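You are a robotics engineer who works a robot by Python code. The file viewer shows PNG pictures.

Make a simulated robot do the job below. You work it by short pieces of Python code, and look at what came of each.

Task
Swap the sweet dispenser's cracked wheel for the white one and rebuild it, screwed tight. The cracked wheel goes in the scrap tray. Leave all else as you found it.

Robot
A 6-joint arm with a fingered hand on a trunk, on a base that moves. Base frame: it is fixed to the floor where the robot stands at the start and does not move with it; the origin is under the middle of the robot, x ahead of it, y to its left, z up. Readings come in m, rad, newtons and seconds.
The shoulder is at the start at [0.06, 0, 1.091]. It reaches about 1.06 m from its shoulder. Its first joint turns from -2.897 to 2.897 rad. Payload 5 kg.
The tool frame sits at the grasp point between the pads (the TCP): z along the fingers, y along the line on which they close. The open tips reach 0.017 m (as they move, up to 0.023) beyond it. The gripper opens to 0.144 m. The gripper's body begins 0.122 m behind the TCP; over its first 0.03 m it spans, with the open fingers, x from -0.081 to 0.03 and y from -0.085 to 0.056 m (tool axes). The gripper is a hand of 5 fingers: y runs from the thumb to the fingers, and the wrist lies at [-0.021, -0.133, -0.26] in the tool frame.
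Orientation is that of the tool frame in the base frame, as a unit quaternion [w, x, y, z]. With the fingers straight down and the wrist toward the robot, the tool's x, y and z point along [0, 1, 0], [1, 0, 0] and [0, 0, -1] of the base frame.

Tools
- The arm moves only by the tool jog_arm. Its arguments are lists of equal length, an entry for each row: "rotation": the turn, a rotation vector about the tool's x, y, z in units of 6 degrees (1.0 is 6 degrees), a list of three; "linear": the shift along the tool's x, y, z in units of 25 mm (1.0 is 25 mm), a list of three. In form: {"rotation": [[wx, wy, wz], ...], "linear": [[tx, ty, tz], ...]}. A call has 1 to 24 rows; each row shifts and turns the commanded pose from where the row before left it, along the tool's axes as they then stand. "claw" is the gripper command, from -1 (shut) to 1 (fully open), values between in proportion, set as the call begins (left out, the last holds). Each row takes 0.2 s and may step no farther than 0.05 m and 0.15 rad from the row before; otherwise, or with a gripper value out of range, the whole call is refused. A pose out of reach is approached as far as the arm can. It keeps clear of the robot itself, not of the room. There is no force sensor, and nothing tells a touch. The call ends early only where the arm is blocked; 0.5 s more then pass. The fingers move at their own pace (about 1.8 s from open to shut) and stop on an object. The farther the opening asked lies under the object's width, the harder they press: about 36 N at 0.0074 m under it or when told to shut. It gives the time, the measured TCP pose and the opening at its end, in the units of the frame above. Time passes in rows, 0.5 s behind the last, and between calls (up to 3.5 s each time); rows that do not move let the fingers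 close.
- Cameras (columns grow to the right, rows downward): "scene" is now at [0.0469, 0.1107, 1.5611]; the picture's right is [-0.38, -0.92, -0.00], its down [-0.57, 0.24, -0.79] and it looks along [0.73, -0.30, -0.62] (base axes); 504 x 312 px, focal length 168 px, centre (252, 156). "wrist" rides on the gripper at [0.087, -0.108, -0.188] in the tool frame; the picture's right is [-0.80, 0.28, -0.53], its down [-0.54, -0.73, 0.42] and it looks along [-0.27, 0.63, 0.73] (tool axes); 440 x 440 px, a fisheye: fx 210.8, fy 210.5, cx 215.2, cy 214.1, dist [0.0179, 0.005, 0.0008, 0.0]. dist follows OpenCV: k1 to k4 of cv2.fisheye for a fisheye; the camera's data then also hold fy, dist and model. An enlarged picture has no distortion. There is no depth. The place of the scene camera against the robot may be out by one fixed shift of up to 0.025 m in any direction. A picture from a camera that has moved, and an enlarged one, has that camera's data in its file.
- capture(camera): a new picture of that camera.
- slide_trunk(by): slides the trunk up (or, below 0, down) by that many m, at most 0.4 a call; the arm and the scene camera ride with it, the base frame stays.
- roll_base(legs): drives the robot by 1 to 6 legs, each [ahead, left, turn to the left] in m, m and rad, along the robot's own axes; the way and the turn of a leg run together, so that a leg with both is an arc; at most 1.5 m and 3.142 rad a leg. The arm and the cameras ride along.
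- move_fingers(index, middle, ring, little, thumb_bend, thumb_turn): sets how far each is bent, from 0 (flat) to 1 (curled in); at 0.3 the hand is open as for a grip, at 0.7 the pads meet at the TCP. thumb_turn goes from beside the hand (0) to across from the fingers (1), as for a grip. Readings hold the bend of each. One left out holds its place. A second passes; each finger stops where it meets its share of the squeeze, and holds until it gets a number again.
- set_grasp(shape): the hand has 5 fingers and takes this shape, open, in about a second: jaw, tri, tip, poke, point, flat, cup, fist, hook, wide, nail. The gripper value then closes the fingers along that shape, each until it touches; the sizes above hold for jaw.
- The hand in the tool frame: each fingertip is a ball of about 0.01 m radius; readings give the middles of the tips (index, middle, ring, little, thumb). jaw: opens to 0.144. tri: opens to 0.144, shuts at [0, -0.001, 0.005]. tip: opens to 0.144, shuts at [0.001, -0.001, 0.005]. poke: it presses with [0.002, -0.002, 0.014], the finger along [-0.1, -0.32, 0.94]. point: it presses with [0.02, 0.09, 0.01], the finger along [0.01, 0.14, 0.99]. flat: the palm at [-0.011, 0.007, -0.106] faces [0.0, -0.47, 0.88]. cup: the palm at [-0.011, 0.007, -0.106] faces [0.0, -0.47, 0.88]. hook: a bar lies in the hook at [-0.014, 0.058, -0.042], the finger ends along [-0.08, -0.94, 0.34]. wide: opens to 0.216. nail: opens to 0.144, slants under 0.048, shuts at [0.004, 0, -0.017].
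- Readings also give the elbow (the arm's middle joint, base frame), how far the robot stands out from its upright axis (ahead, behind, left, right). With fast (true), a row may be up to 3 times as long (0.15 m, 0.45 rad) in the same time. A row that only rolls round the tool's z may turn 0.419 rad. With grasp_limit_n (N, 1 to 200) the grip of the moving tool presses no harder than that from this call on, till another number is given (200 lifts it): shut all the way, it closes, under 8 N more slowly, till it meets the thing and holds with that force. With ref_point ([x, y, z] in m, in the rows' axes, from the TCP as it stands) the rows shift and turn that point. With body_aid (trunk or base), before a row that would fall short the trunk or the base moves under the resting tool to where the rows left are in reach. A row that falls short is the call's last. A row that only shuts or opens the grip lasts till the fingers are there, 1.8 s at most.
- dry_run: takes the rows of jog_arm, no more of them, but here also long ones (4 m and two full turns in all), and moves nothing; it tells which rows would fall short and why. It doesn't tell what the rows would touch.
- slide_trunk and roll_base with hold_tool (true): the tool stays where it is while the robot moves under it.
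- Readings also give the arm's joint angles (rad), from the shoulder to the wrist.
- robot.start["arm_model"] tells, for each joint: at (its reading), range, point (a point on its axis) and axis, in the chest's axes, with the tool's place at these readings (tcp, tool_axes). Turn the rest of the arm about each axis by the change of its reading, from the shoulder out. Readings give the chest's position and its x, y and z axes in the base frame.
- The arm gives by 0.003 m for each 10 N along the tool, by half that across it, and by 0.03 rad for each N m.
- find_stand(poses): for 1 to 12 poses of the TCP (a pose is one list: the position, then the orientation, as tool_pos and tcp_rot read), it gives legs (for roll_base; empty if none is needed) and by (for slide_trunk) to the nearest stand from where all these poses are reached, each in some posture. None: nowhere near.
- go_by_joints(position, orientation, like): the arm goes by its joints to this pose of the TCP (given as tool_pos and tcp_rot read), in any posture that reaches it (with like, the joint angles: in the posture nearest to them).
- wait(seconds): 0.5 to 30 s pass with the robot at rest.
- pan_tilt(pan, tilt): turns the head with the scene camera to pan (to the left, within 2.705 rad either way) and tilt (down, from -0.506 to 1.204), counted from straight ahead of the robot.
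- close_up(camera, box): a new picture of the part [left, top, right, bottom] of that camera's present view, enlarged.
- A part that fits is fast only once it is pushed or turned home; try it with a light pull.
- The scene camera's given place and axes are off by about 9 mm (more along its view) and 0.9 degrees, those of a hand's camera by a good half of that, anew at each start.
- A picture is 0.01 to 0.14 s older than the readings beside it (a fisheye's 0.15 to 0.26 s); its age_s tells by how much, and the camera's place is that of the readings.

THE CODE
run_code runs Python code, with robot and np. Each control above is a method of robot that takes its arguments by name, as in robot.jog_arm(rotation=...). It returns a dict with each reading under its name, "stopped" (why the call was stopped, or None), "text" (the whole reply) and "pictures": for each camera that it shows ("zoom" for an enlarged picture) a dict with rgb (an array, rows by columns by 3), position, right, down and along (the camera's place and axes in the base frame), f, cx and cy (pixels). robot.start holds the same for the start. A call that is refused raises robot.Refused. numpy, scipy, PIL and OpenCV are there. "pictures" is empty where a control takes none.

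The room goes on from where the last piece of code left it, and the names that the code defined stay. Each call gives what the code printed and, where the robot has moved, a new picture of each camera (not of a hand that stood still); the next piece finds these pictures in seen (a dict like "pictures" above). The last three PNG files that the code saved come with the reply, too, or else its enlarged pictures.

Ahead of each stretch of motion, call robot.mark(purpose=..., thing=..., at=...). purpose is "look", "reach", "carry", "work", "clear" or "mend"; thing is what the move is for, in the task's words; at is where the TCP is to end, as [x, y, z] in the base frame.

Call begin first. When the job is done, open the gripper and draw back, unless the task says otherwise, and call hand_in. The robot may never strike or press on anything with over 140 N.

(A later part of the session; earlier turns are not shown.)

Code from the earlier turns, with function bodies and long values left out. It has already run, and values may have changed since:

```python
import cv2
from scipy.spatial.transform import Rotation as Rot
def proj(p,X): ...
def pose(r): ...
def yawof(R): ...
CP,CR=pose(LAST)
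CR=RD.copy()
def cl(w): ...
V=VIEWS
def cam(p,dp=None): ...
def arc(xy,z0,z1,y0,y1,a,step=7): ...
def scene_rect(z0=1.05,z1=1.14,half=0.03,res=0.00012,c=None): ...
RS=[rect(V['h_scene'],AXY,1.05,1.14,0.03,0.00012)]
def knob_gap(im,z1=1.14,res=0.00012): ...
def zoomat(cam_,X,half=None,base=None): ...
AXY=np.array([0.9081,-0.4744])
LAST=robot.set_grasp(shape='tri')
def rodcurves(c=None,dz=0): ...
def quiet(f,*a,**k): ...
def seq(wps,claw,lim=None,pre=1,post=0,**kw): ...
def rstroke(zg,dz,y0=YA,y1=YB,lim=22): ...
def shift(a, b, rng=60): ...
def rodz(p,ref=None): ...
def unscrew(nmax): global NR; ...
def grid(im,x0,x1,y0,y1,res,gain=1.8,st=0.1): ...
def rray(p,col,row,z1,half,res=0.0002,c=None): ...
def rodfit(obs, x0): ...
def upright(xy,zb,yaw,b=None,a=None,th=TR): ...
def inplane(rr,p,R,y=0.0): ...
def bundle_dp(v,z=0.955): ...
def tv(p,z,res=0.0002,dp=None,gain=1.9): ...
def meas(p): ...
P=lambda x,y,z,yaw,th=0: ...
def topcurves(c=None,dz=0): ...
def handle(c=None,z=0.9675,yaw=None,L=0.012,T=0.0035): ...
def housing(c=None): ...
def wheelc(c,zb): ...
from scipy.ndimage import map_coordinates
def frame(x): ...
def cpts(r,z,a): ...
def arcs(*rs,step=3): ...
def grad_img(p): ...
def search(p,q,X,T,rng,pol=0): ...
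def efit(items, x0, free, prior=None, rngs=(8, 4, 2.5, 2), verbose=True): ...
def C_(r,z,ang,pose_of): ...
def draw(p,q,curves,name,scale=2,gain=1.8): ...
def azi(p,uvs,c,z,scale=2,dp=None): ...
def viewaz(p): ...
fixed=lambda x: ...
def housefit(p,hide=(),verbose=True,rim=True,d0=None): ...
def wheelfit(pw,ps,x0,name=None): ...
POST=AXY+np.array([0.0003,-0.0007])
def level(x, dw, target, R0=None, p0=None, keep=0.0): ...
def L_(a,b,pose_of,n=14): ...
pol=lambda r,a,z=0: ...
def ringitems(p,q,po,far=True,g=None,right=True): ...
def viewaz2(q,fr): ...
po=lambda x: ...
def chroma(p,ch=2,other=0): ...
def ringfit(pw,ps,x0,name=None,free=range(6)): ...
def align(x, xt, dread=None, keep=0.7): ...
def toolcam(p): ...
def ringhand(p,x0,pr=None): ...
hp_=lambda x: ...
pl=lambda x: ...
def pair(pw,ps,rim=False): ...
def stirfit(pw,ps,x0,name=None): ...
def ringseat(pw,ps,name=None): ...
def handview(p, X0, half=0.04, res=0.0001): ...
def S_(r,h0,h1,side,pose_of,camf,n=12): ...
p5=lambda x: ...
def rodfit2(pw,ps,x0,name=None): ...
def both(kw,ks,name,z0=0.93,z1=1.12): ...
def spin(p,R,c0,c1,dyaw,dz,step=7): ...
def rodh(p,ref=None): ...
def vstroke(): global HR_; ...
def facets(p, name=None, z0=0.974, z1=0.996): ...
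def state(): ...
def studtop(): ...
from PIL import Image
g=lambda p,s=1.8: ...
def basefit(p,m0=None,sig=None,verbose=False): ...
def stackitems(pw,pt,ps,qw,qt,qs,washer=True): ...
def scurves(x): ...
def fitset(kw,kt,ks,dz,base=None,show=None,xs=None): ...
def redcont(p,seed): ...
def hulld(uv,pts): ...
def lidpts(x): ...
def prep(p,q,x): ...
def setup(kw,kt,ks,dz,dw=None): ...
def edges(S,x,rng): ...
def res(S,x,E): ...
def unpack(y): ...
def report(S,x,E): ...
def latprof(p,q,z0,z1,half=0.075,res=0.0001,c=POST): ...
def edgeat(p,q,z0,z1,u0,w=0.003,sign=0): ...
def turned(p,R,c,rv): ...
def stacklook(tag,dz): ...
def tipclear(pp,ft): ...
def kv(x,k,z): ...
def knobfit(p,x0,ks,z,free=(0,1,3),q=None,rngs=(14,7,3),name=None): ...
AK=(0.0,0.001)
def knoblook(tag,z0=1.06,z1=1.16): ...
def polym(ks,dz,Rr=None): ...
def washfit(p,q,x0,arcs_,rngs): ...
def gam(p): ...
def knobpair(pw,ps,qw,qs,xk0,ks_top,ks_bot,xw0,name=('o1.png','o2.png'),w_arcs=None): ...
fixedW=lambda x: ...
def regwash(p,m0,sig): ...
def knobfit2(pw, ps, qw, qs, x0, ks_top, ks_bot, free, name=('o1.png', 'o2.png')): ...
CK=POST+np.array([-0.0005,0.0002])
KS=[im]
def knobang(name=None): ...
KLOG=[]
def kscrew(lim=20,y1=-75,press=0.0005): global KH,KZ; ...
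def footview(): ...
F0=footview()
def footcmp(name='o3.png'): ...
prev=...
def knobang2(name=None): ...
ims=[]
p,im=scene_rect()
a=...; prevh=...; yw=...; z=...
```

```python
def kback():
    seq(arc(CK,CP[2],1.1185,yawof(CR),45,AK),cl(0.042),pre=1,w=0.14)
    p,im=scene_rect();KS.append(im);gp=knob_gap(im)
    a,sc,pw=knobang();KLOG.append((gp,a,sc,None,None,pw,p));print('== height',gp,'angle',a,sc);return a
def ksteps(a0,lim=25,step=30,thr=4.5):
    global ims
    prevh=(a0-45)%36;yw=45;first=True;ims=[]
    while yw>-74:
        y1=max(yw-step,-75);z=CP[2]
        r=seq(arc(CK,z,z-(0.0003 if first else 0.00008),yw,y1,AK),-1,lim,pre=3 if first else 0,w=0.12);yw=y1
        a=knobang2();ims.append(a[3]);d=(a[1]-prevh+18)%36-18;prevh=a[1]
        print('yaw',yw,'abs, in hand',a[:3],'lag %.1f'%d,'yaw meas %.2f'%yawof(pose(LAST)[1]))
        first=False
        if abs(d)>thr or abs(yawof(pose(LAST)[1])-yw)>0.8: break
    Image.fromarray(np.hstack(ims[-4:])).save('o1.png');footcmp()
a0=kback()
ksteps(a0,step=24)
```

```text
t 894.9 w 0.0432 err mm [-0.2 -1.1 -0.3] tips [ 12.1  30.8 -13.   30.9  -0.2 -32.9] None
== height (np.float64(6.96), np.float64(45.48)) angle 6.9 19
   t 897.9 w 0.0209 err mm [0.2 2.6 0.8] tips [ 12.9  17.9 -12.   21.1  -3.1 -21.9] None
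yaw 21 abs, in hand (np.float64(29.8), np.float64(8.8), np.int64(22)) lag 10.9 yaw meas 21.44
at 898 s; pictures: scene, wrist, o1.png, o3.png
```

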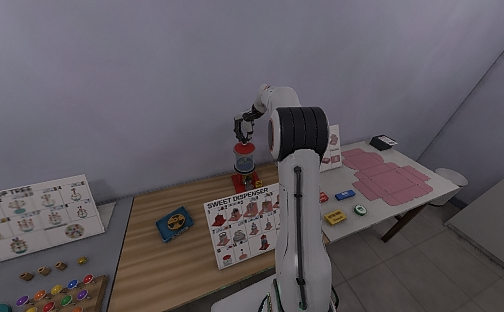

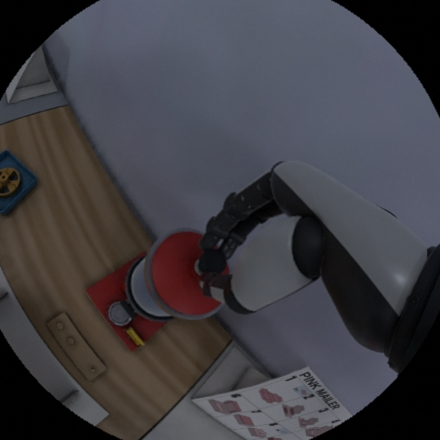

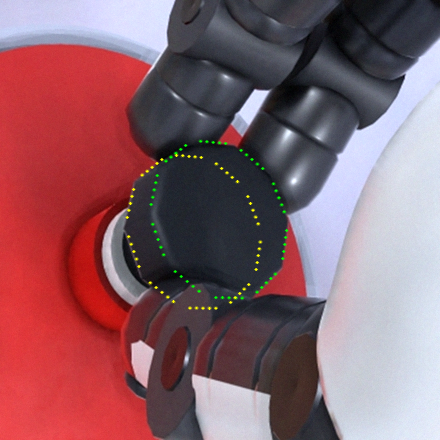

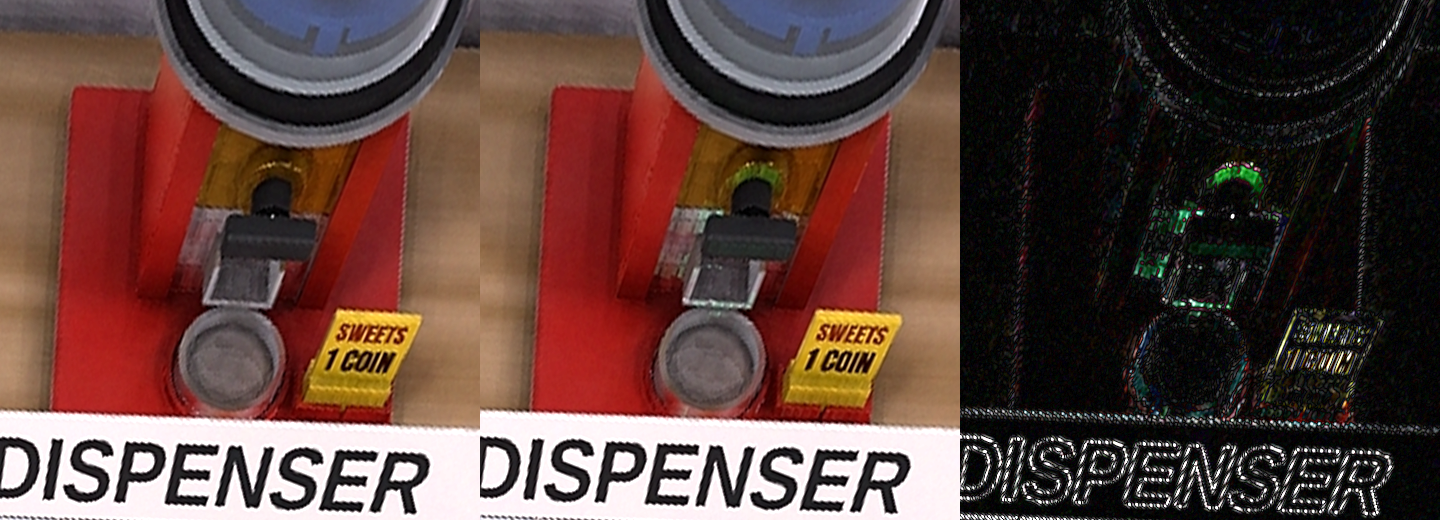

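```python
def absmet(p,d0=None):
    # heights relative to the lid's near rim and to the housing, from a scene picture
    q=cam(p,np.array([0.0004,-0.0004,0.0004,0,0,0]))
    im,u,z,e=latprof(p,q,0.97,1.15,half=0.07,res=0.0001);a=im.astype(float)
    def edge(z0,z1,uw,fn,uc=0.0004):
        pr=fn(a[:,np.abs(u-uc)<uw]).mean(1);pr=cv2.GaussianBlur(pr[:,None],(0,0),3)[:,0];d=np.abs(np.gradient(pr));m=(z>z0)&(z<z1)
        w=np.clip(d[m]-0.5*d[m].max(),0,None);return round((z[m]*w).sum()/w.sum()*1000,2)
    G=lambda x:x[...,1];Rr=lambda x:x[...,0]-x[...,1]
    return dict(top=edge(1.122,1.136,0.004,G,0.003),wash=edge(1.0795,1.0855,0.003,Rr),lid=edge(1.012,1.026,0.008,Rr))
for k in ['c_scene','d_scene','h_scene','j_scene']:
    print(k,np.round(V[k]['CP'],3),absmet(V[k]))
for i,L in enumerate(KLOG): print(i+2,L[0],absmet(L[6]))
p,im=scene_rect();print('now',knob_gap(im),absmet(p))
ims2=[]
for pp_ in [V['c_scene'],V['d_scene'],KLOG[-4][6],KLOG[-1][6]]:
    im,u,z,e=latprof(pp_,cam(pp_,np.array([0.0004,-0.0004,0.0004,0,0,0])),1.06,1.14,half=0.022,res=0.0001)
    im=np.clip(255*(im/255.*2.2)**0.75,0,255).astype(np.uint8);im[::50,::10]=(0,255,255);ims2.append(im)
Image.fromarray(np.hstack(ims2)).save('o1.png')
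Image.fromarray(np.hstack([np.array(Image.fromarray(g(pp_,2.5)).resize((600,600),Image.LANCZOS)) for pp_ in [V['c_top'],V['d_top'],KLOG[-1][5]]])).save('o2.png')
```

```text
c_scene [ 0.77 -0.5   1.24] {'top': np.float64(1127.92), 'wash': np.float64(1083.34), 'lid': np.float64(1022.9)}
d_scene [ 0.9  -0.48  1.16] {'top': np.float64(1131.35), 'wash': np.float64(1082.07), 'lid': np.float64(1021.32)}
h_scene [ 0.909 -0.472  1.113] {'top': np.float64(1128.67), 'wash': np.float64(1083.16), 'lid': np.float64(1022.26)}
j_scene [ 0.908 -0.474  1.12 ] {'top': np.float64(1128.76), 'wash': np.float64(1082.7), 'lid': np.float64(1022.2)}
2 (np.float64(9.72), np.float64(48.36)) {'top': np.float64(1131.93), 'wash': np.float64(1082.94), 'lid': np.float64(1022.7)}
3 (np.float64(9.24), np.float64(48.0)) {'top': np.float64(1131.7), 'wash': np.float64(1082.95), 'lid': np.float64(1022.81)}
4 (np.float64(9.24), np.float64(47.88)) {'top': np.float64(1130.93), 'wash': np.float64(1082.92), 'lid': np.float64(1022.79)}
5 (np.float64(9.0), np.float64(47.52)) {'top': np.float64(1130.88), 'wash': np.float64(1082.93), 'lid': np.float64(1022.72)}
6 (np.float64(8.52), np.float64(47.16)) {'top': np.float64(1130.82), 'wash': np.float64(1082.95), 'lid': np.float64(1022.8)}
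7 (np.float64(8.04), np.float64(46.68)) {'top': np.float64(1129.99), 'wash': np.float64(1082.94), 'lid': np.float64(1022.85)}
8 (np.float64(7.92), np.float64(46.32)) {'top': np.float64(1129.82), 'wash': np.float64(1082.92), 'lid': np.float64(1022.65)}
9 (np.float64(7.8), np.float64(46.2)) {'top': np.float64(1129.84), 'wash': np.float64(1083.03), 'lid': np.float64(1022.85)}
10 (np.float64(7.2), np.float64(45.84)) {'top': np.float64(1129.36), 'wash': np.float64(1082.98), 'lid': np.float64(1023.01)}
11 (np.float64(6.96), np.float64(45.36)) {'top': np.float64(1128.94), 'wash': np.float64(1083.11), 'lid': np.float64(1023.13)}
12 (np.float64(6.96), np.float64(45.36)) {'top': np.float64(1128.77), 'wash': np.float64(1082.92), 'lid': np.float64(1023.67)}
13 (np.float64(6.96), np.float64(45.48)) {'top': np.float64(1128.79), 'wash': np.float64(1082.82), 'lid': np.float64(1023.32)}
now (np.float64(6.84), np.float64(45.84)) {'top': np.float64(1128.76), 'wash': np.float64(1082.97), 'lid': np.float64(1023.46)}
at 898 s; pictures: o1.png, o2.png
```

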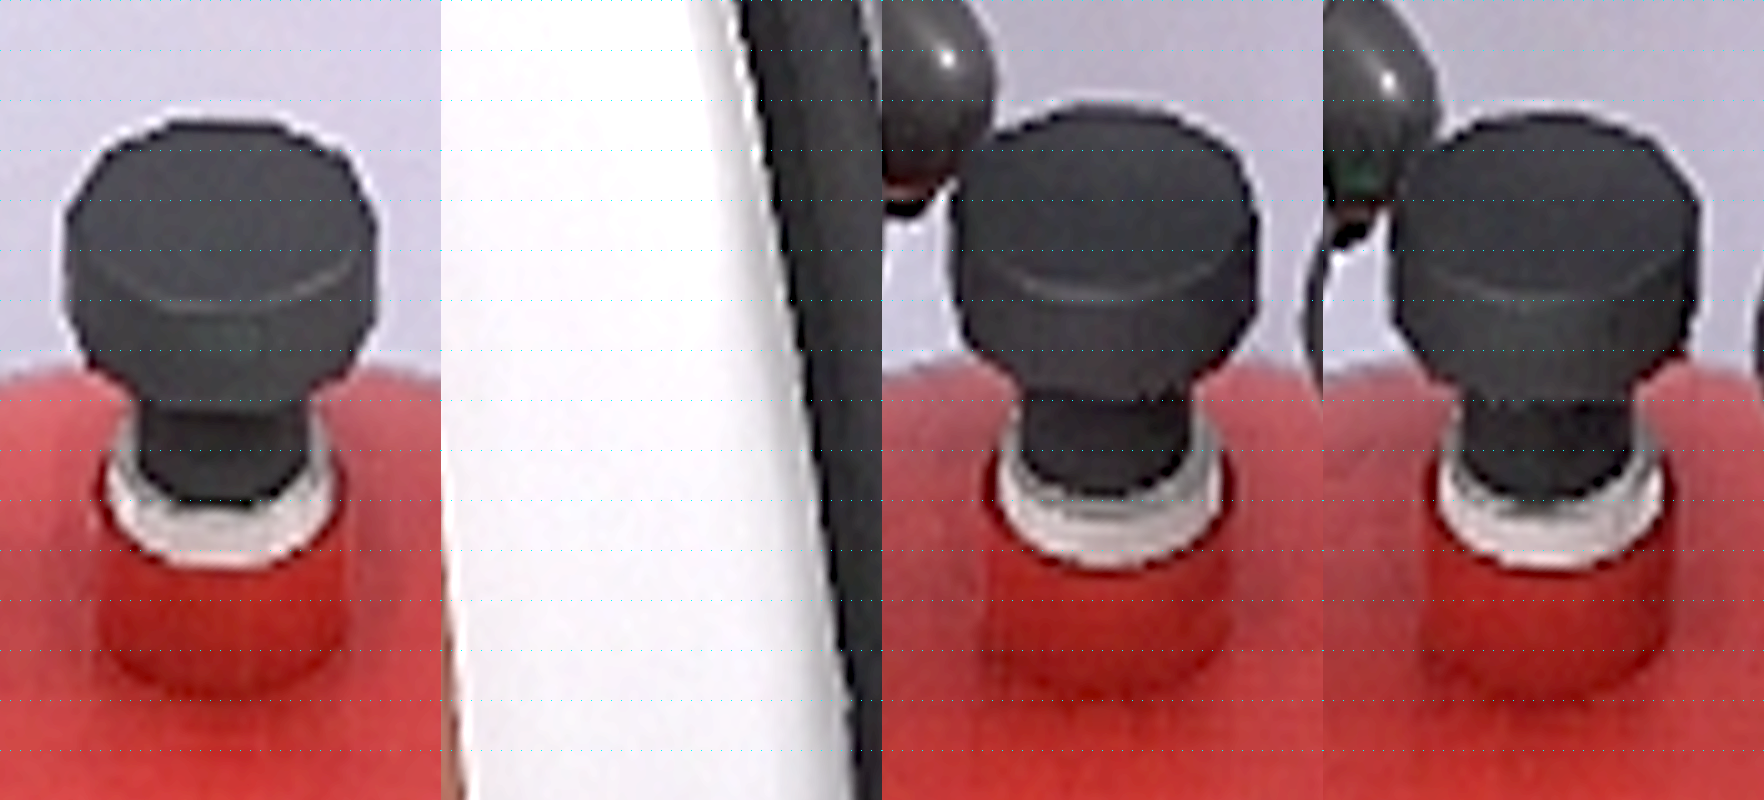

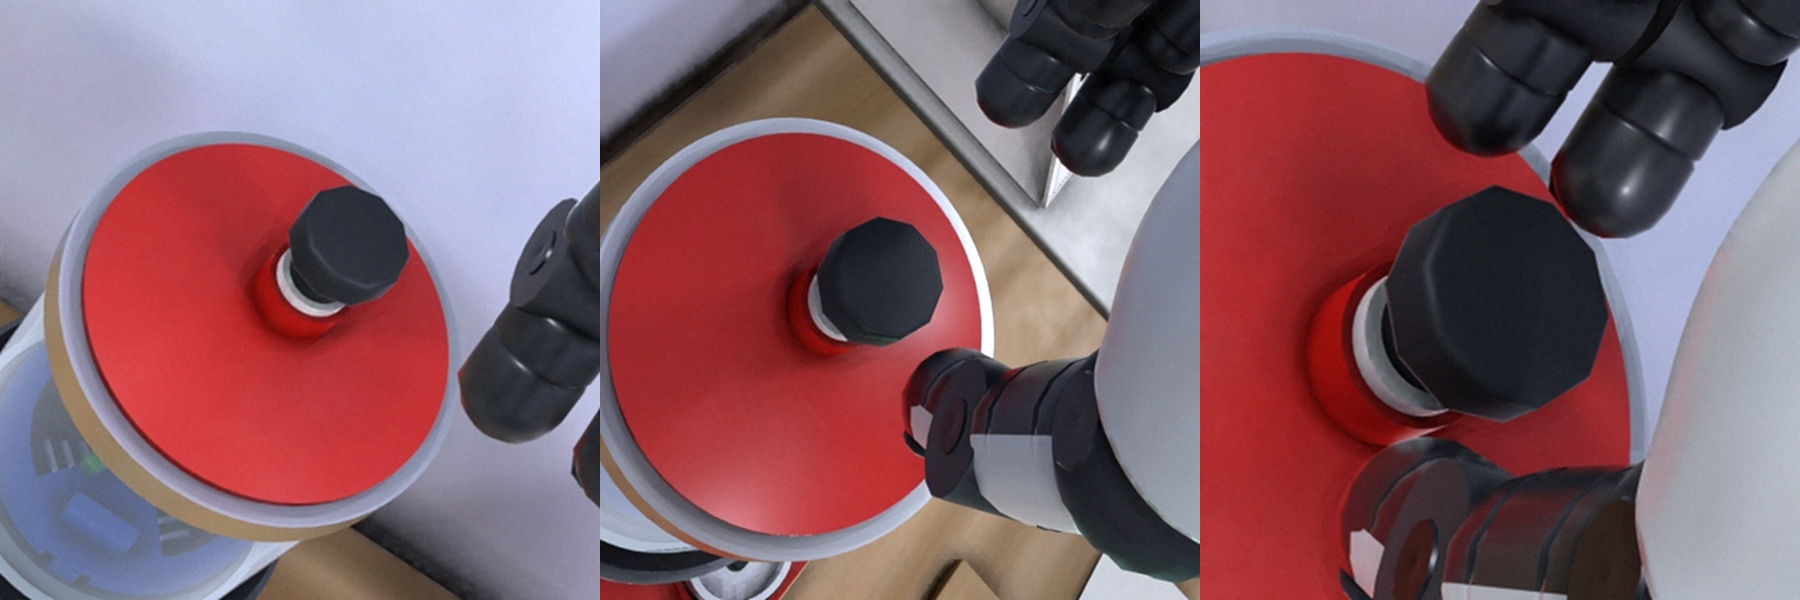

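```python
V['kt_s']=zoomat('scene',np.r_[AXY,1.02],42);V['kt_w']=zoomat('wrist',np.r_[POST,1.10],20);V['kt_m']=zoomat('wrist',np.r_[POST,1.05],75)
ims2=[]
for pp_ in [V['c_scene'],V['g6S'],V['kt_s']]:
    q,d=basefit(pp_,sig=0.00015);print(np.round(d*1000,2))
    im,u,z,e=latprof(pp_,q,0.87,1.14,half=0.072,res=0.00025)
    im=np.clip(im*2.0,0,255).astype(np.uint8);im[::40,::6]=(0,255,0);im[::6,len(u)//2]=(0,255,0);ims2.append(im)
Image.fromarray(np.hstack(ims2)).save('o1.png')
Image.fromarray(np.hstack([np.array(Image.fromarray(g(pp_,2.5)).resize((800,800),Image.LANCZOS)) for pp_ in [V['kt_w'],V['kt_m']]])).save('o2.png')
for k in ['c_top','d_top','e_open','e_shut','f_top','h_top','i_top']: print(k,np.round(V[k]['CP'],4),round(yawof(V[k]['CR'])),round(V[k]['f']))
Image.fromarray(np.hstack([np.array(Image.fromarray(g(V[k],2.5)).resize((600,600),Image.LANCZOS)) for k in ['e_open','e_shut','h_top']])).save('o3.png')
```

```text
[1.26 0.01 0.4 ]
[ 0.29 -0.41  0.36]
[ 0.36 -0.37  0.33]
c_top [ 0.77 -0.5   1.24] 0 1103
d_top [ 0.9  -0.48  1.16] -75 734
e_open [ 0.9093 -0.4759  1.112 ] -75 957
e_shut [ 0.9093 -0.4759  1.112 ] -75 957
f_top [ 0.9098 -0.4754  1.1122] -55 949
h_top [ 0.9089 -0.4722  1.113 ] 45 950
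i_top [ 0.9077 -0.4741  1.1198] 45 946
at 898 s; pictures: o1.png, o2.png, o3.png
```

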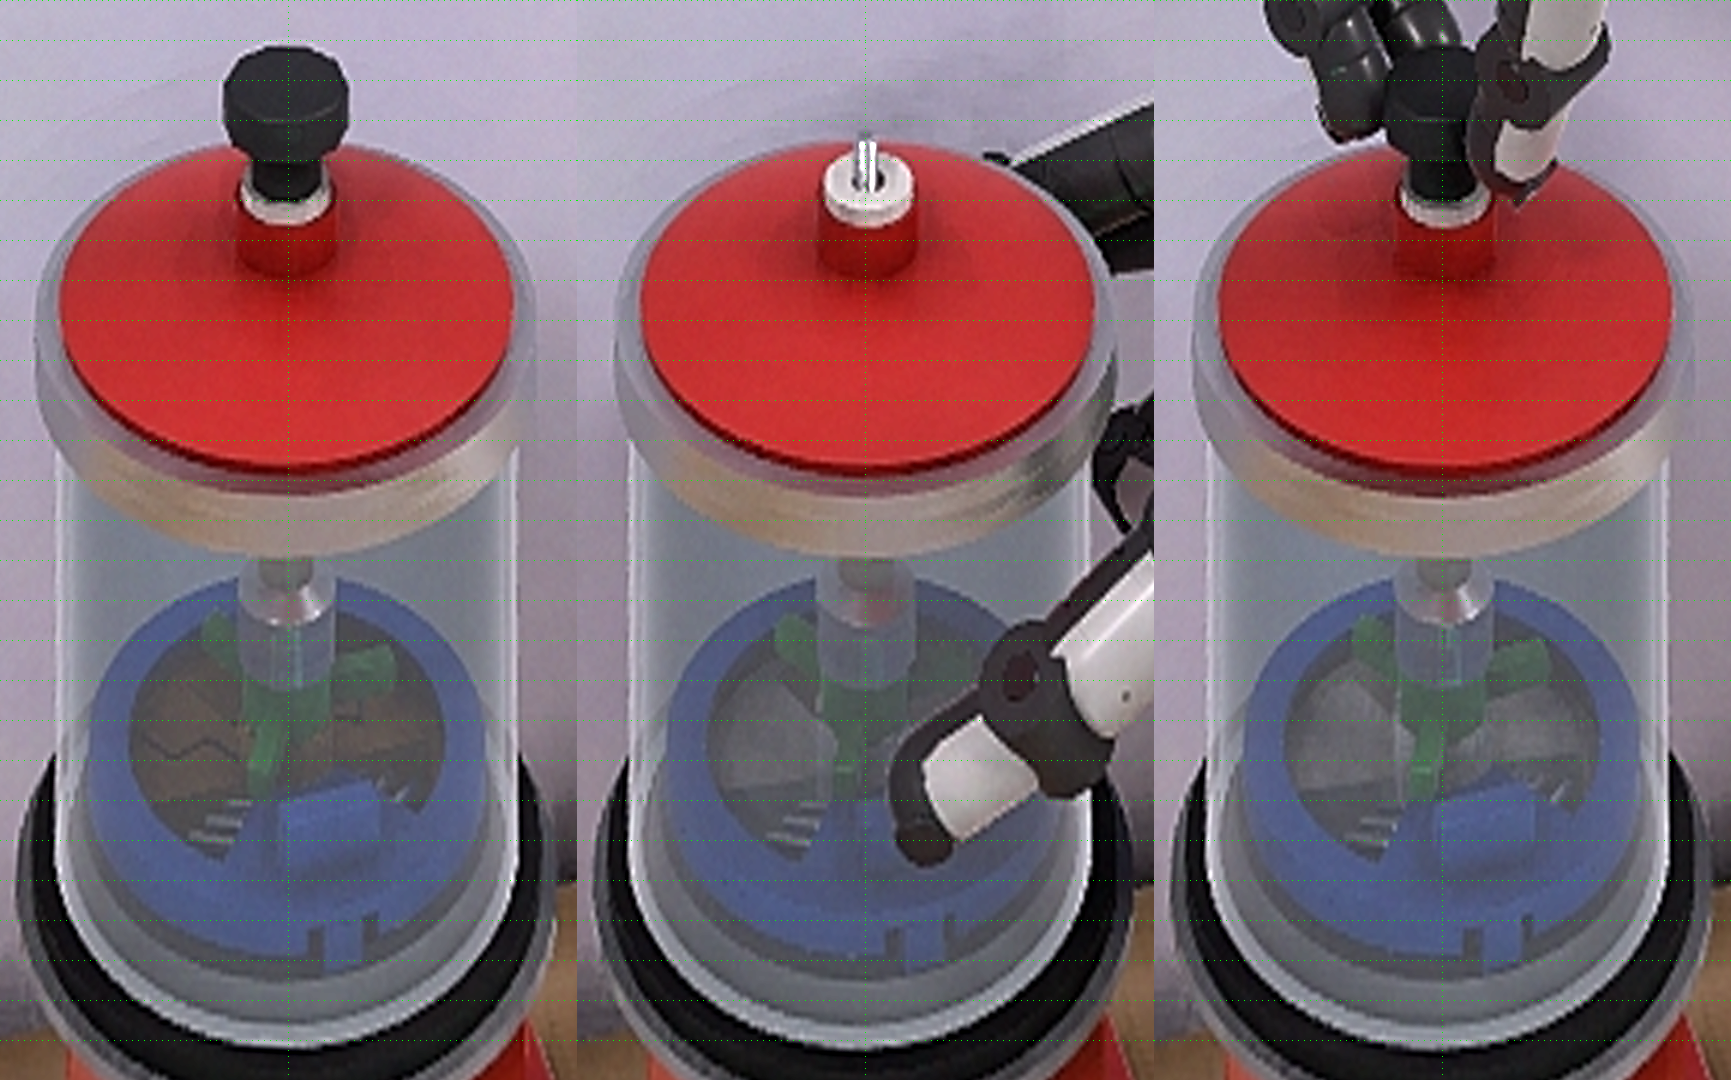

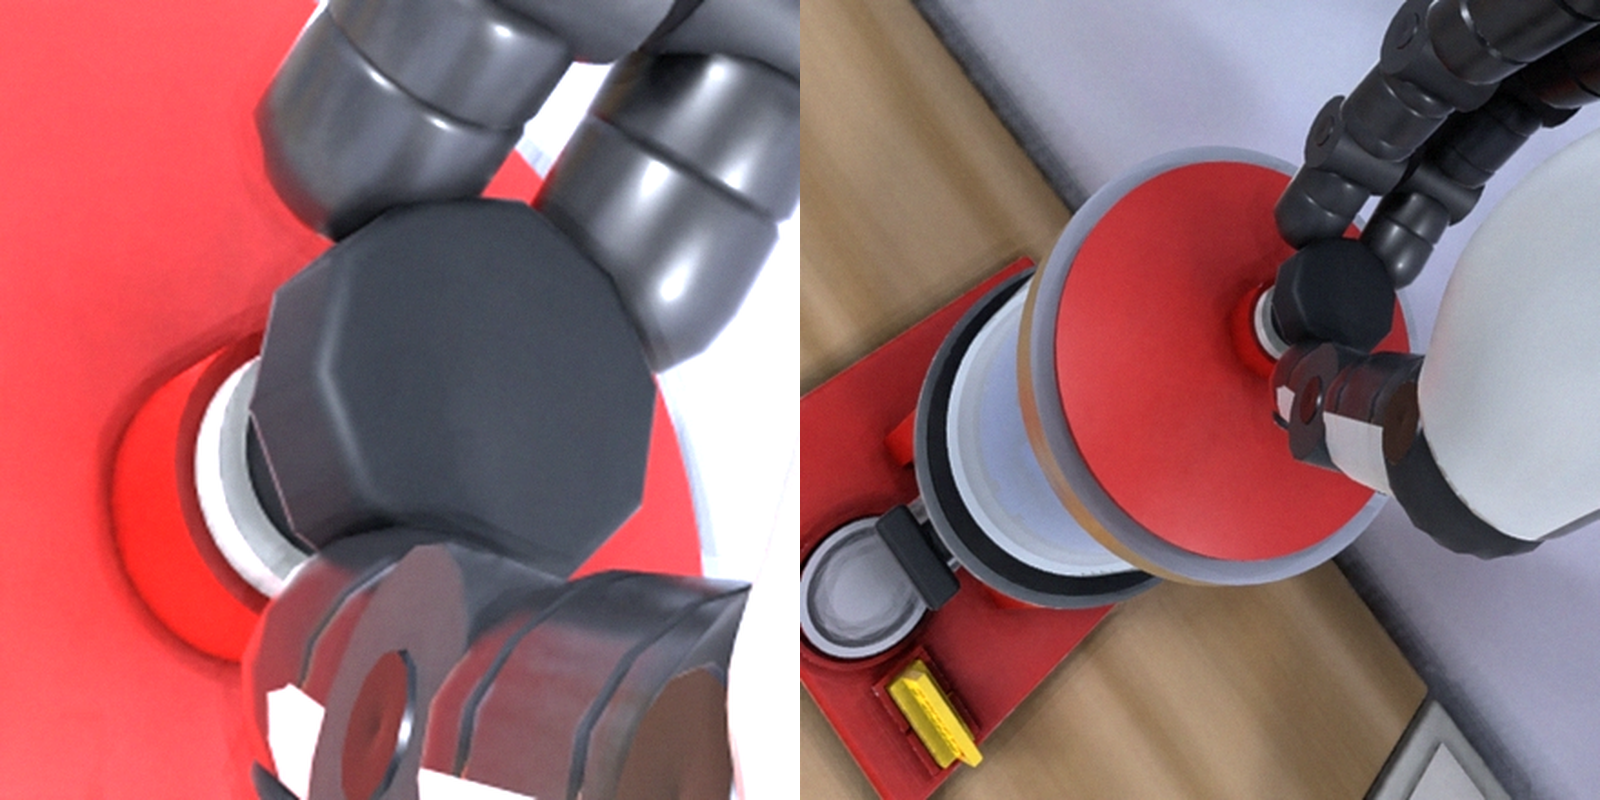

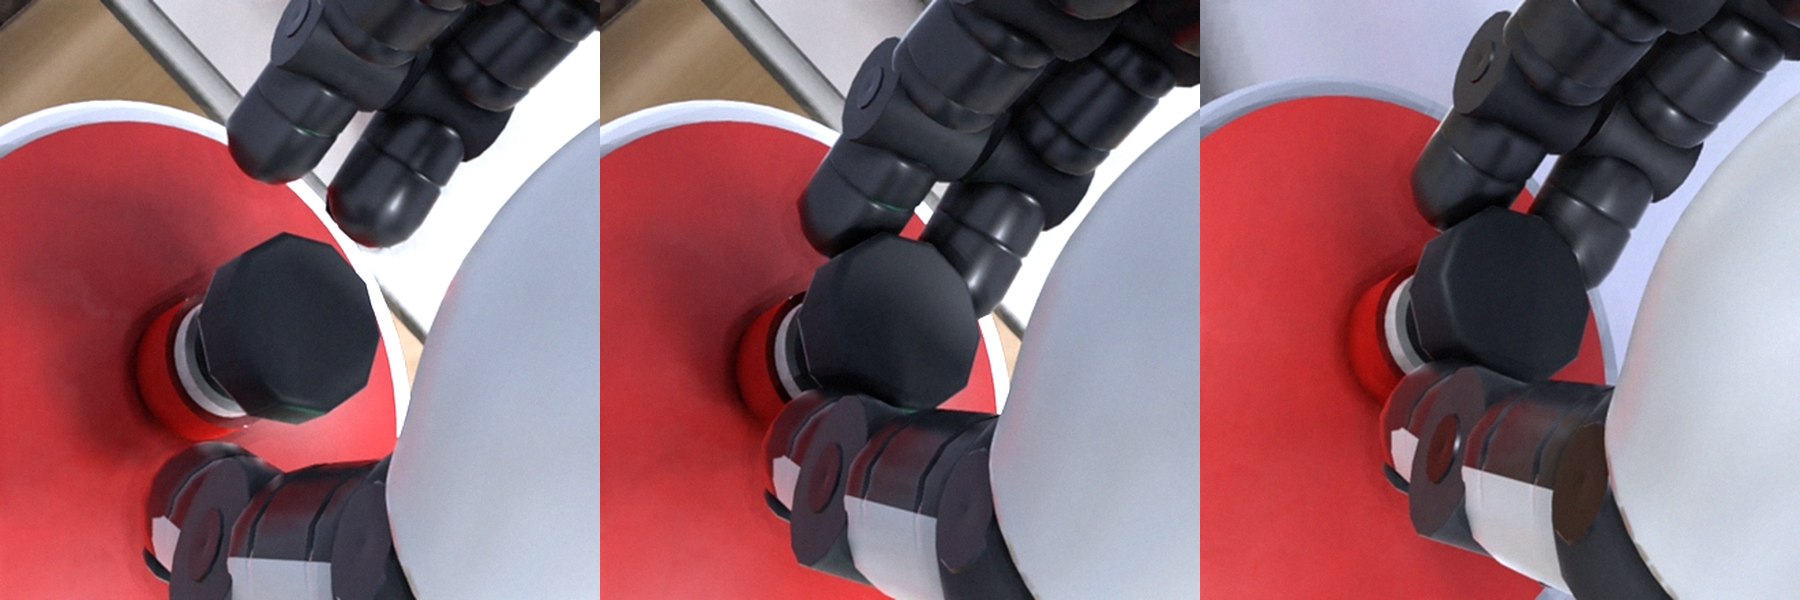

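```python
ims=[ims[-1]]
z=CP[2]
r=seq(arc(CK,z,z-0.00004,21,6,AK),-1,25,pre=0,w=0.09)
a=knobang2();ims.append(a[3]);print('abs, in hand',a[:3],'yaw meas %.2f'%yawof(pose(LAST)[1]))
Image.fromarray(np.hstack(ims)).resize((1760,880),Image.LANCZOS).save('o1.png');footcmp()
```

```text
t 899.2 w 0.0212 err mm [0.7 2.1 0.7] tips [ 13.1  18.8 -12.1  20.9  -0.9 -22.1] None
abs, in hand (np.float64(14.4), np.float64(8.3), np.int64(22)) yaw meas 6.16
at 899 s; pictures: scene, wrist, o1.png, o3.png
```

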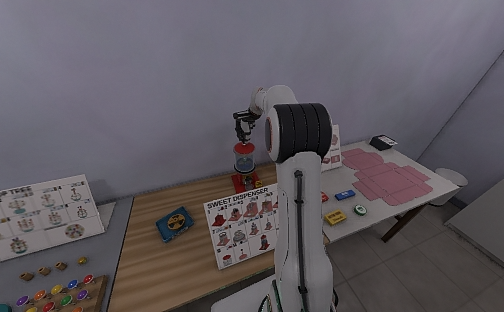

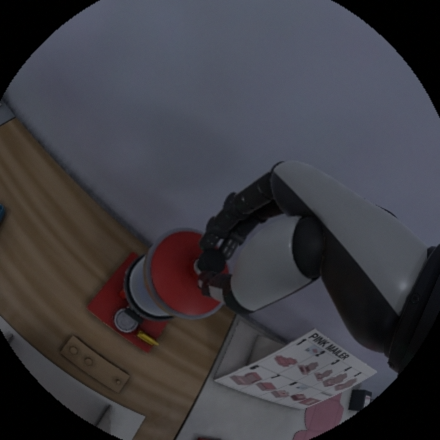

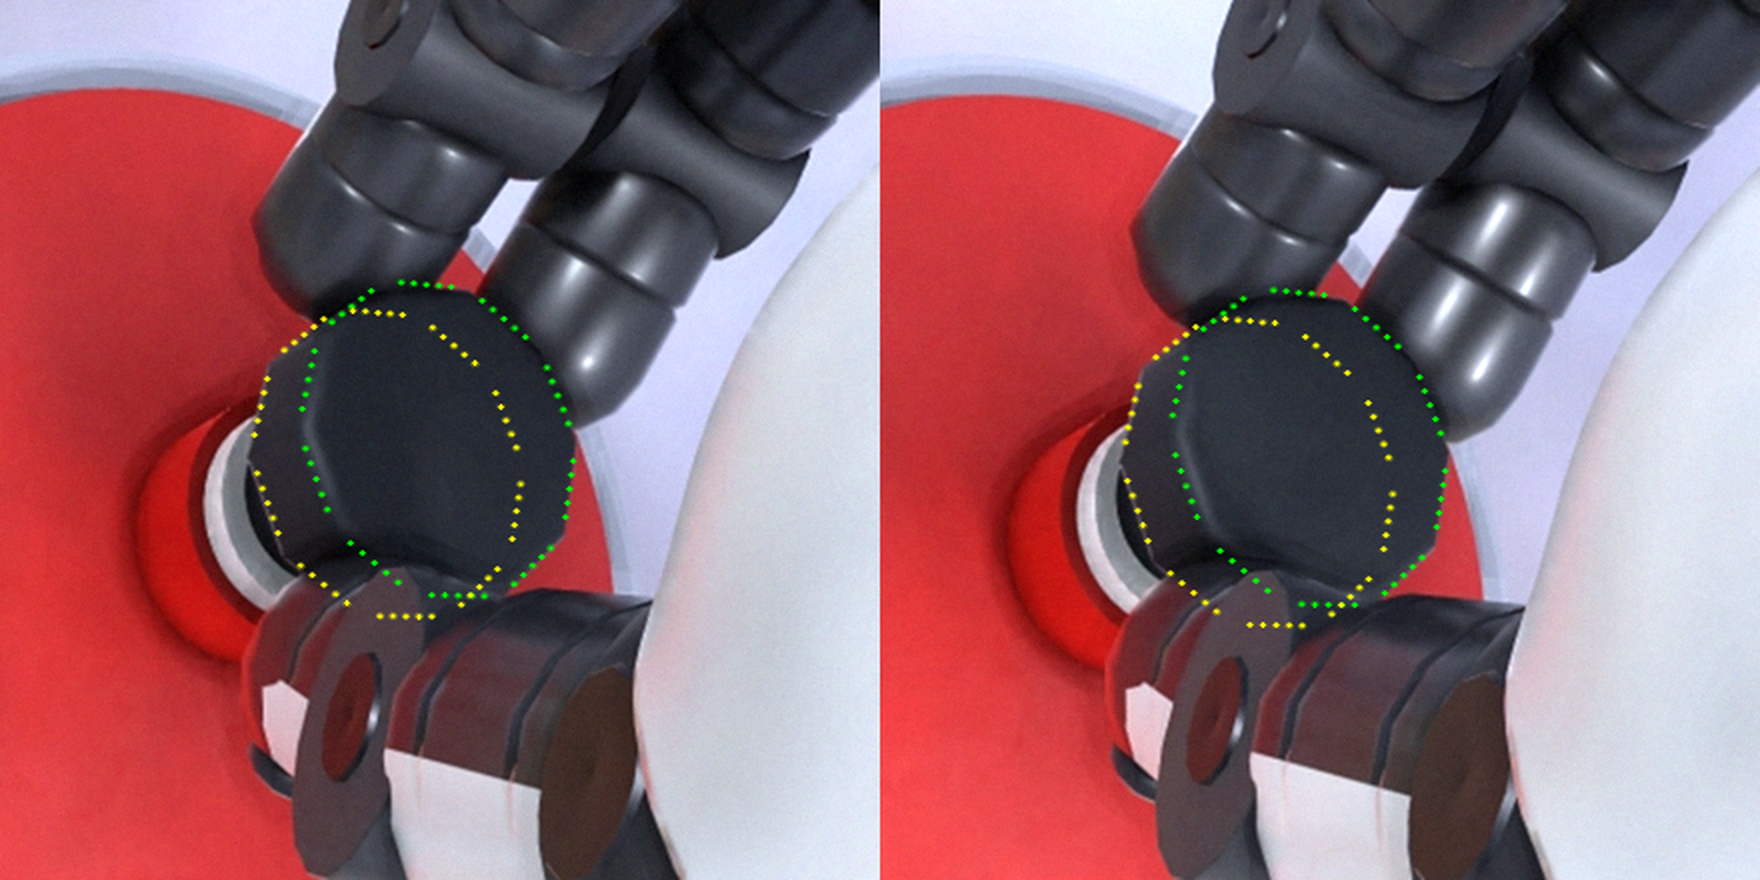

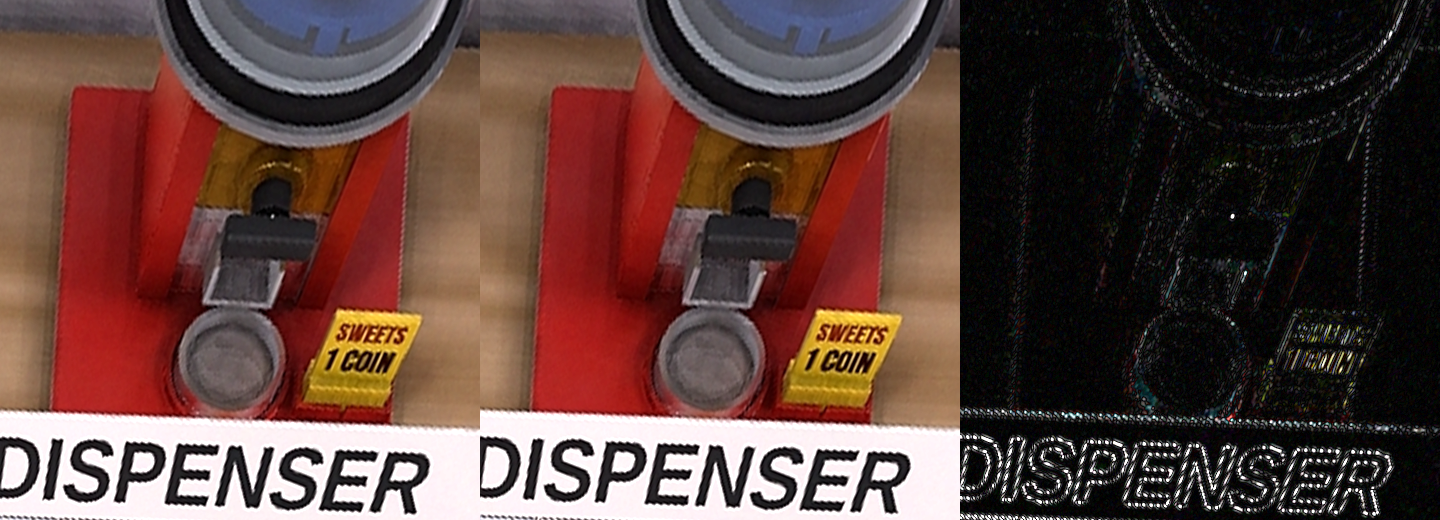

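```python
def kcont(prevh,lim=25,step=20.25,thr=4.5):
    global ims
    yw=round(yawof(CR),2);ims=ims[-1:]
    while yw>-74:
        y1=max(yw-step,-75);z=CP[2]
        r=seq(arc(CK,z,z-0.00005,yw,y1,AK),-1,lim,pre=0,w=0.12);yw=y1
        a=knobang2();ims.append(a[3]);d=(a[1]-prevh+12)%36-12;prevh=a[1]
        print('yaw',yw,'abs, in hand',a[:3],'lag %.1f'%d,'yaw meas %.2f'%yawof(pose(LAST)[1]))
        if abs(d)>thr or abs(yawof(pose(LAST)[1])-yw)>0.8: break
    Image.fromarray(np.hstack(ims[-4:])).save('o1.png');footcmp()
    return a
a=kcont(8.3)
```

```text
t 900.2 w 0.0219 err mm [0.4 1.6 0.5] tips [ 12.8  18.8 -12.1  20.    0.2 -21.9] None
yaw -14.219999999999999 abs, in hand (np.float64(28.9), np.float64(7.2), np.int64(22)) lag -1.1 yaw meas -13.81
   t 901.7 w 0.0218 err mm [0.4 1.1 0.6] tips [ 12.9  19.  -11.9  20.    0.9 -22. ] None
yaw -34.47 abs, in hand (np.float64(8.7), np.float64(7.1), np.int64(23)) lag -0.1 yaw meas -34.31
   t 902.8 w 0.0216 err mm [0.5 1.6 0.6] tips [ 13.1  19.1 -12.2  20.    0.9 -22. ] None
yaw -54.72 abs, in hand (np.float64(25.0), np.float64(7.7), np.int64(24)) lag 0.6 yaw meas -54.11
   t 904.0 w 0.0216 err mm [-0.4  1.4  0.5] tips [ 12.8  19.  -12.   19.9  -0.1 -21.9] None
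yaw -74.97 abs, in hand (np.float64(6.2), np.float64(9.2), np.int64(26)) lag 1.5 yaw meas -74.37
at 904 s; pictures: scene, wrist, o1.png, o3.png
```

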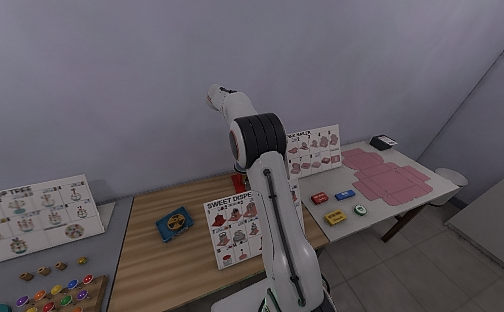

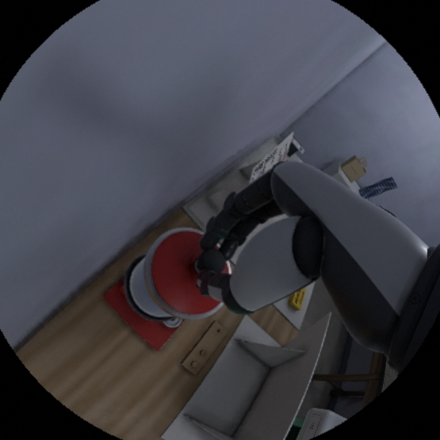

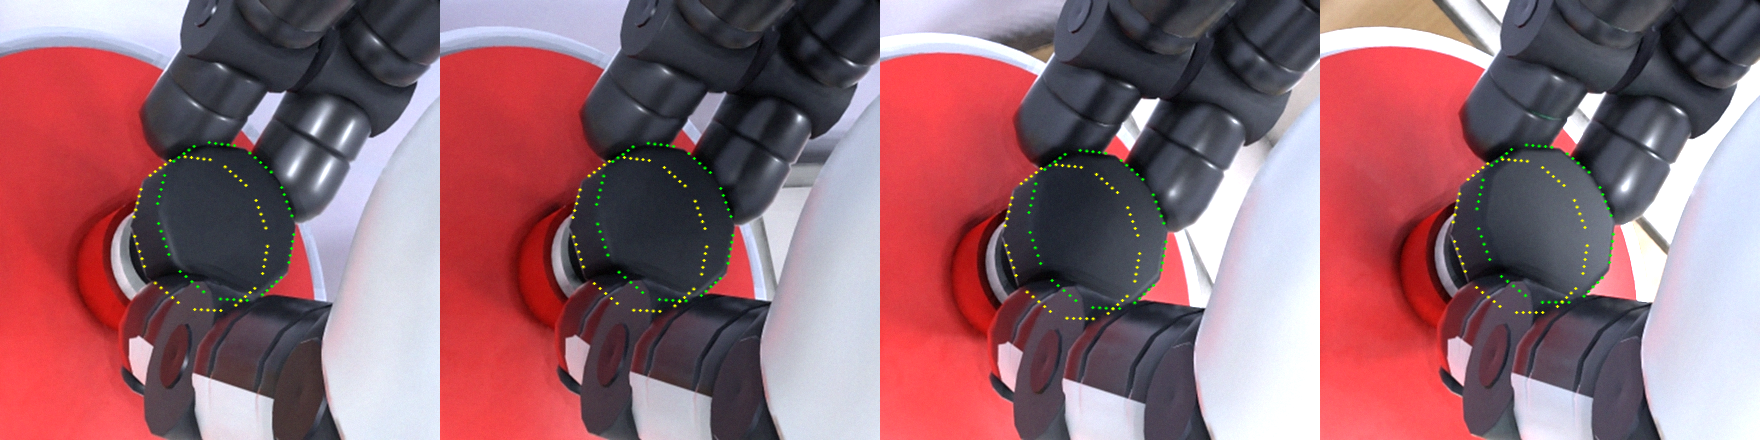

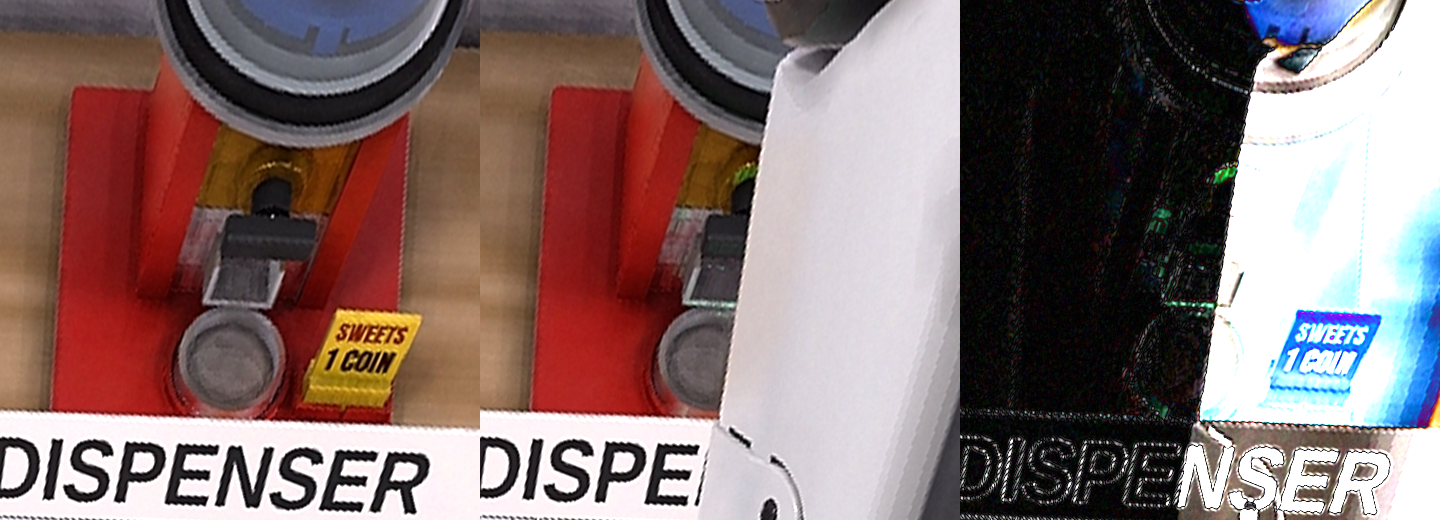

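```python
pe_now=zoomat('wrist',np.r_[POST,1.112],36)
series=[('orig',V['e_open']),('origshut',V['e_shut'])]+[(str(i+2),L[4]) for i,L in enumerate(KLOG) if L[4] is not None]+[('14',pe_now)]
def gapfit(p,zs0=1.0945):
    a=viewaz(p);m0=meas(p)[:3]
    cf=lambda x:cam(p,np.r_[x[:3],0,0,0]);best=None
    for off in ([0,0,0],[0.002,0,0],[-0.002,0,0],[0,0.002,0],[0,-0.002,0]):
        it=[(p,cf,C_(0.0109,-0.0035,arcs((a-60,a+30),step=5),fixedW),0,1)]
        x=efit(it,m0+off,range(3),prior=lambda x:(x-m0)/0.002,rngs=(6,3,2),verbose=False)
        uv,n,ok=search(p,cf(x),*it[0][2](x),2,0);G=grad_img(p)
        I=lambda U:np.stack([map_coordinates(G[...,c],[U[:,1]-.5,U[:,0]-.5],order=1) for c in range(3)],-1)
        sc=np.abs((I(uv+2*n)-I(uv-2*n))[:,1]).sum()
        red=np.abs(((I(uv+2*n)-I(uv-2*n))@[1,-1,0])).sum()
        if best is None or red>best[0]: best=(red,x)
    q=cf(best[1])
    im,u,z,e=latprof(p,q,1.06,1.10,half=0.016,res=0.0001)
    return im,u,z
tiles=[]
for nm,p in series:
    im,u,z=gapfit(p);pr=im[:,np.abs(u)<0.002].astype(float).mean(1)[:,1];d=np.gradient(cv2.GaussianBlur(pr[:,None],(0,0),1.5)[:,0])
    def pk(z0,z1,s):
        m=(z>z0)&(z<z1);dd=s*d[m];w=np.clip(dd-0.5*dd.max(),0,None);return (z[m]*w).sum()/w.sum()*1000
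    zw=pk(1.068,1.075,-1)
    lg=np.log(pr+4);d=np.gradient(cv2.GaussianBlur(lg[:,None],(0,0),1.5)[:,0]);zs=pk(1.0775,1.088,1)
    print(nm,'stem edge over washer foot %.2f'%(zs-zw),'yaw lag %.2f'%(yawof(p['meas'][1])-yawof(p['CR'])))
    t=np.clip(255*(im/255.*2.5)**0.7,0,255).astype(np.uint8);t[::50,::10]=(0,255,255);tiles.append(t)
sel=[0,1,-6,-5,-4,-3,-2,-1]
Image.fromarray(np.vstack([np.hstack([tiles[i] for i in sel[:4]]),np.hstack([tiles[i] for i in sel[4:]])])).save('o1.png');print([series[i][0] for i in sel])
```

```text
orig stem edge over washer foot 8.04 yaw lag -0.05
origshut stem edge over washer foot 8.14 yaw lag -0.05
2 stem edge over washer foot 4.66 yaw lag -0.20
3 stem edge over washer foot 4.66 yaw lag 0.05
4 stem edge over washer foot 4.72 yaw lag -0.20
5 stem edge over washer foot 4.67 yaw lag 0.04
6 stem edge over washer foot 4.66 yaw lag -0.19
7 stem edge over washer foot 4.79 yaw lag 0.16
8 stem edge over washer foot 11.18 yaw lag 0.05
9 stem edge over washer foot 6.68 yaw lag -0.08
10 stem edge over washer foot 5.48 yaw lag -0.19
11 stem edge over washer foot 8.79 yaw lag -0.07
12 stem edge over washer foot 6.74 yaw lag 0.27
14 stem edge over washer foot 6.75 yaw lag 0.61
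['orig', 'origshut', '8', '9', '10', '11', '12', '14']
at 904 s; pictures: o1.png
```

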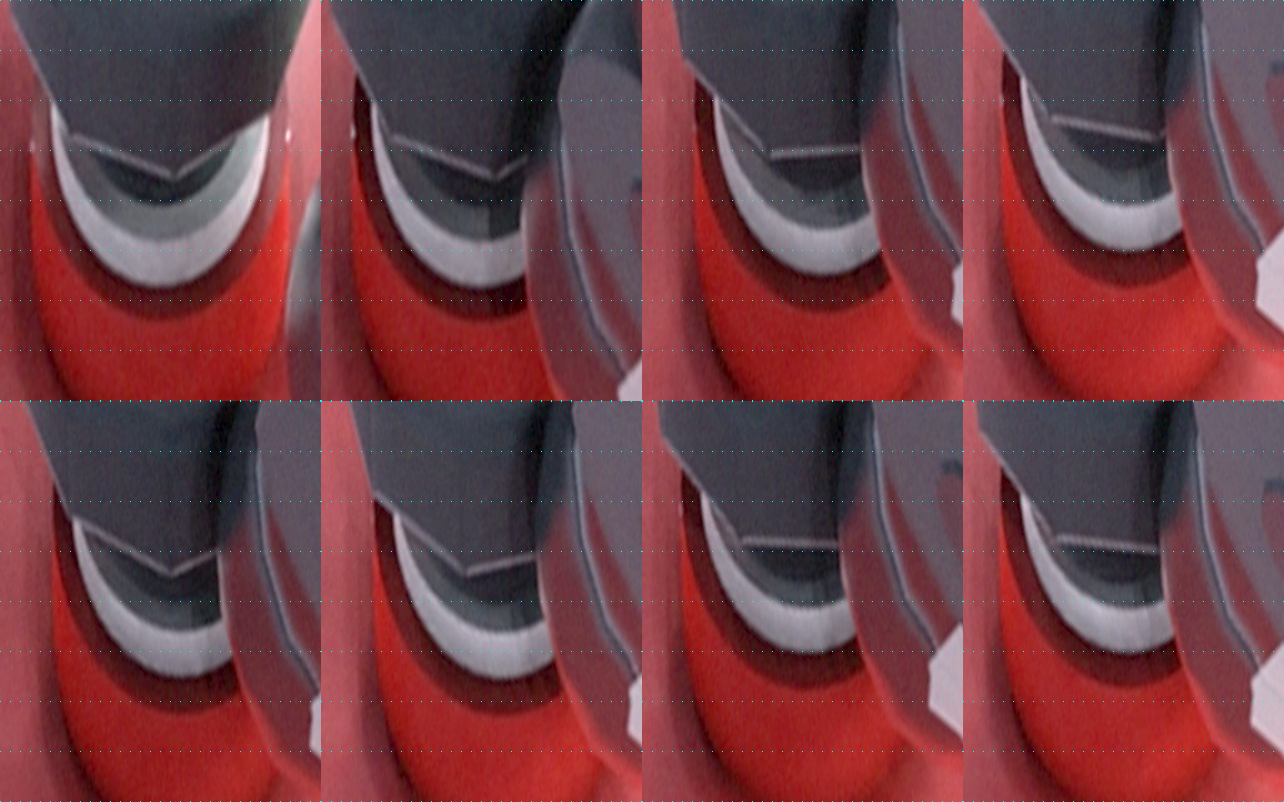

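```python
for k in ['e_open','e_shut','f_top','f_base','g_base','h_top','i_top','j_top']:
    p=V[k];print(k,np.round(p['CP'],4),'cmd yaw %.2f meas %.2f'%(yawof(p['CR']),yawof(p['meas'][1])),'pos err',np.round(meas(p)[:3]*1000,1),'rot err',np.round(np.degrees(Rot.from_matrix(p['meas'][1]@p['CR'].T).as_rotvec()),2))
tiles=[]
ser=[('orig',V['c_top']),('h',V['h_top']),('i',V['i_top']),('j',V['j_top'])]+[(str(i+2),KLOG[i][5]) for i in (7,8,9,10,11)]+[('kt',V['kt_w'])]
for nm,p in ser[:]:
    im,u,z=gapfit(p);t=np.clip(255*(im/255.*2.5)**0.7,0,255).astype(np.uint8);t[::50,::10]=(0,255,255);tiles.append(t)
Image.fromarray(np.vstack([np.hstack(tiles[:5]),np.hstack(tiles[5:])])).save('o1.png');print([s[0] for s in ser])
print(np.round(np.degrees(Rot.from_matrix(pose(LAST)[1]@CR.T).as_rotvec()),2))
```

```text
e_open [ 0.9093 -0.4759  1.112 ] cmd yaw -75.00 meas -75.05 pos err [0.2 0.9 0. ] rot err [ 0.    0.   -0.05]
e_shut [ 0.9093 -0.4759  1.112 ] cmd yaw -75.00 meas -75.05 pos err [0.5 0.7 0.2] rot err [ 0.13 -0.1  -0.05]
f_top [ 0.9098 -0.4754  1.1122] cmd yaw -55.00 meas -55.09 pos err [-0.2  0.   0.9] rot err [-0.14  0.44 -0.09]
f_base [ 0.9098 -0.4754  1.1122] cmd yaw -55.00 meas -55.09 pos err [-0.2  0.   0.9] rot err [-0.14  0.44 -0.09]
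g_base [ 0.9098 -0.4754  1.1122] cmd yaw -55.00 meas -55.09 pos err [-0.3  0.   0.9] rot err [-0.07  0.22 -0.09]
h_top [ 0.9089 -0.4722  1.113 ] cmd yaw 45.00 meas 44.72 pos err [-0.3  0.5  0.7] rot err [ 0.11 -0.04 -0.28]
i_top [ 0.9077 -0.4741  1.1198] cmd yaw 45.00 meas 45.08 pos err [-0.8  1.9  0.2] rot err [ 0.21 -0.09  0.08]
j_top [ 0.9077 -0.4741  1.1196] cmd yaw 45.00 meas 44.97 pos err [-0.5  2.2  1.7] rot err [ 0.06 -0.15 -0.03]
['orig', 'h', 'i', 'j', '9', '10', '11', '12', '13', 'kt']
[ 0.09 -0.11  0.61]
at 904 s; pictures: o1.png
```

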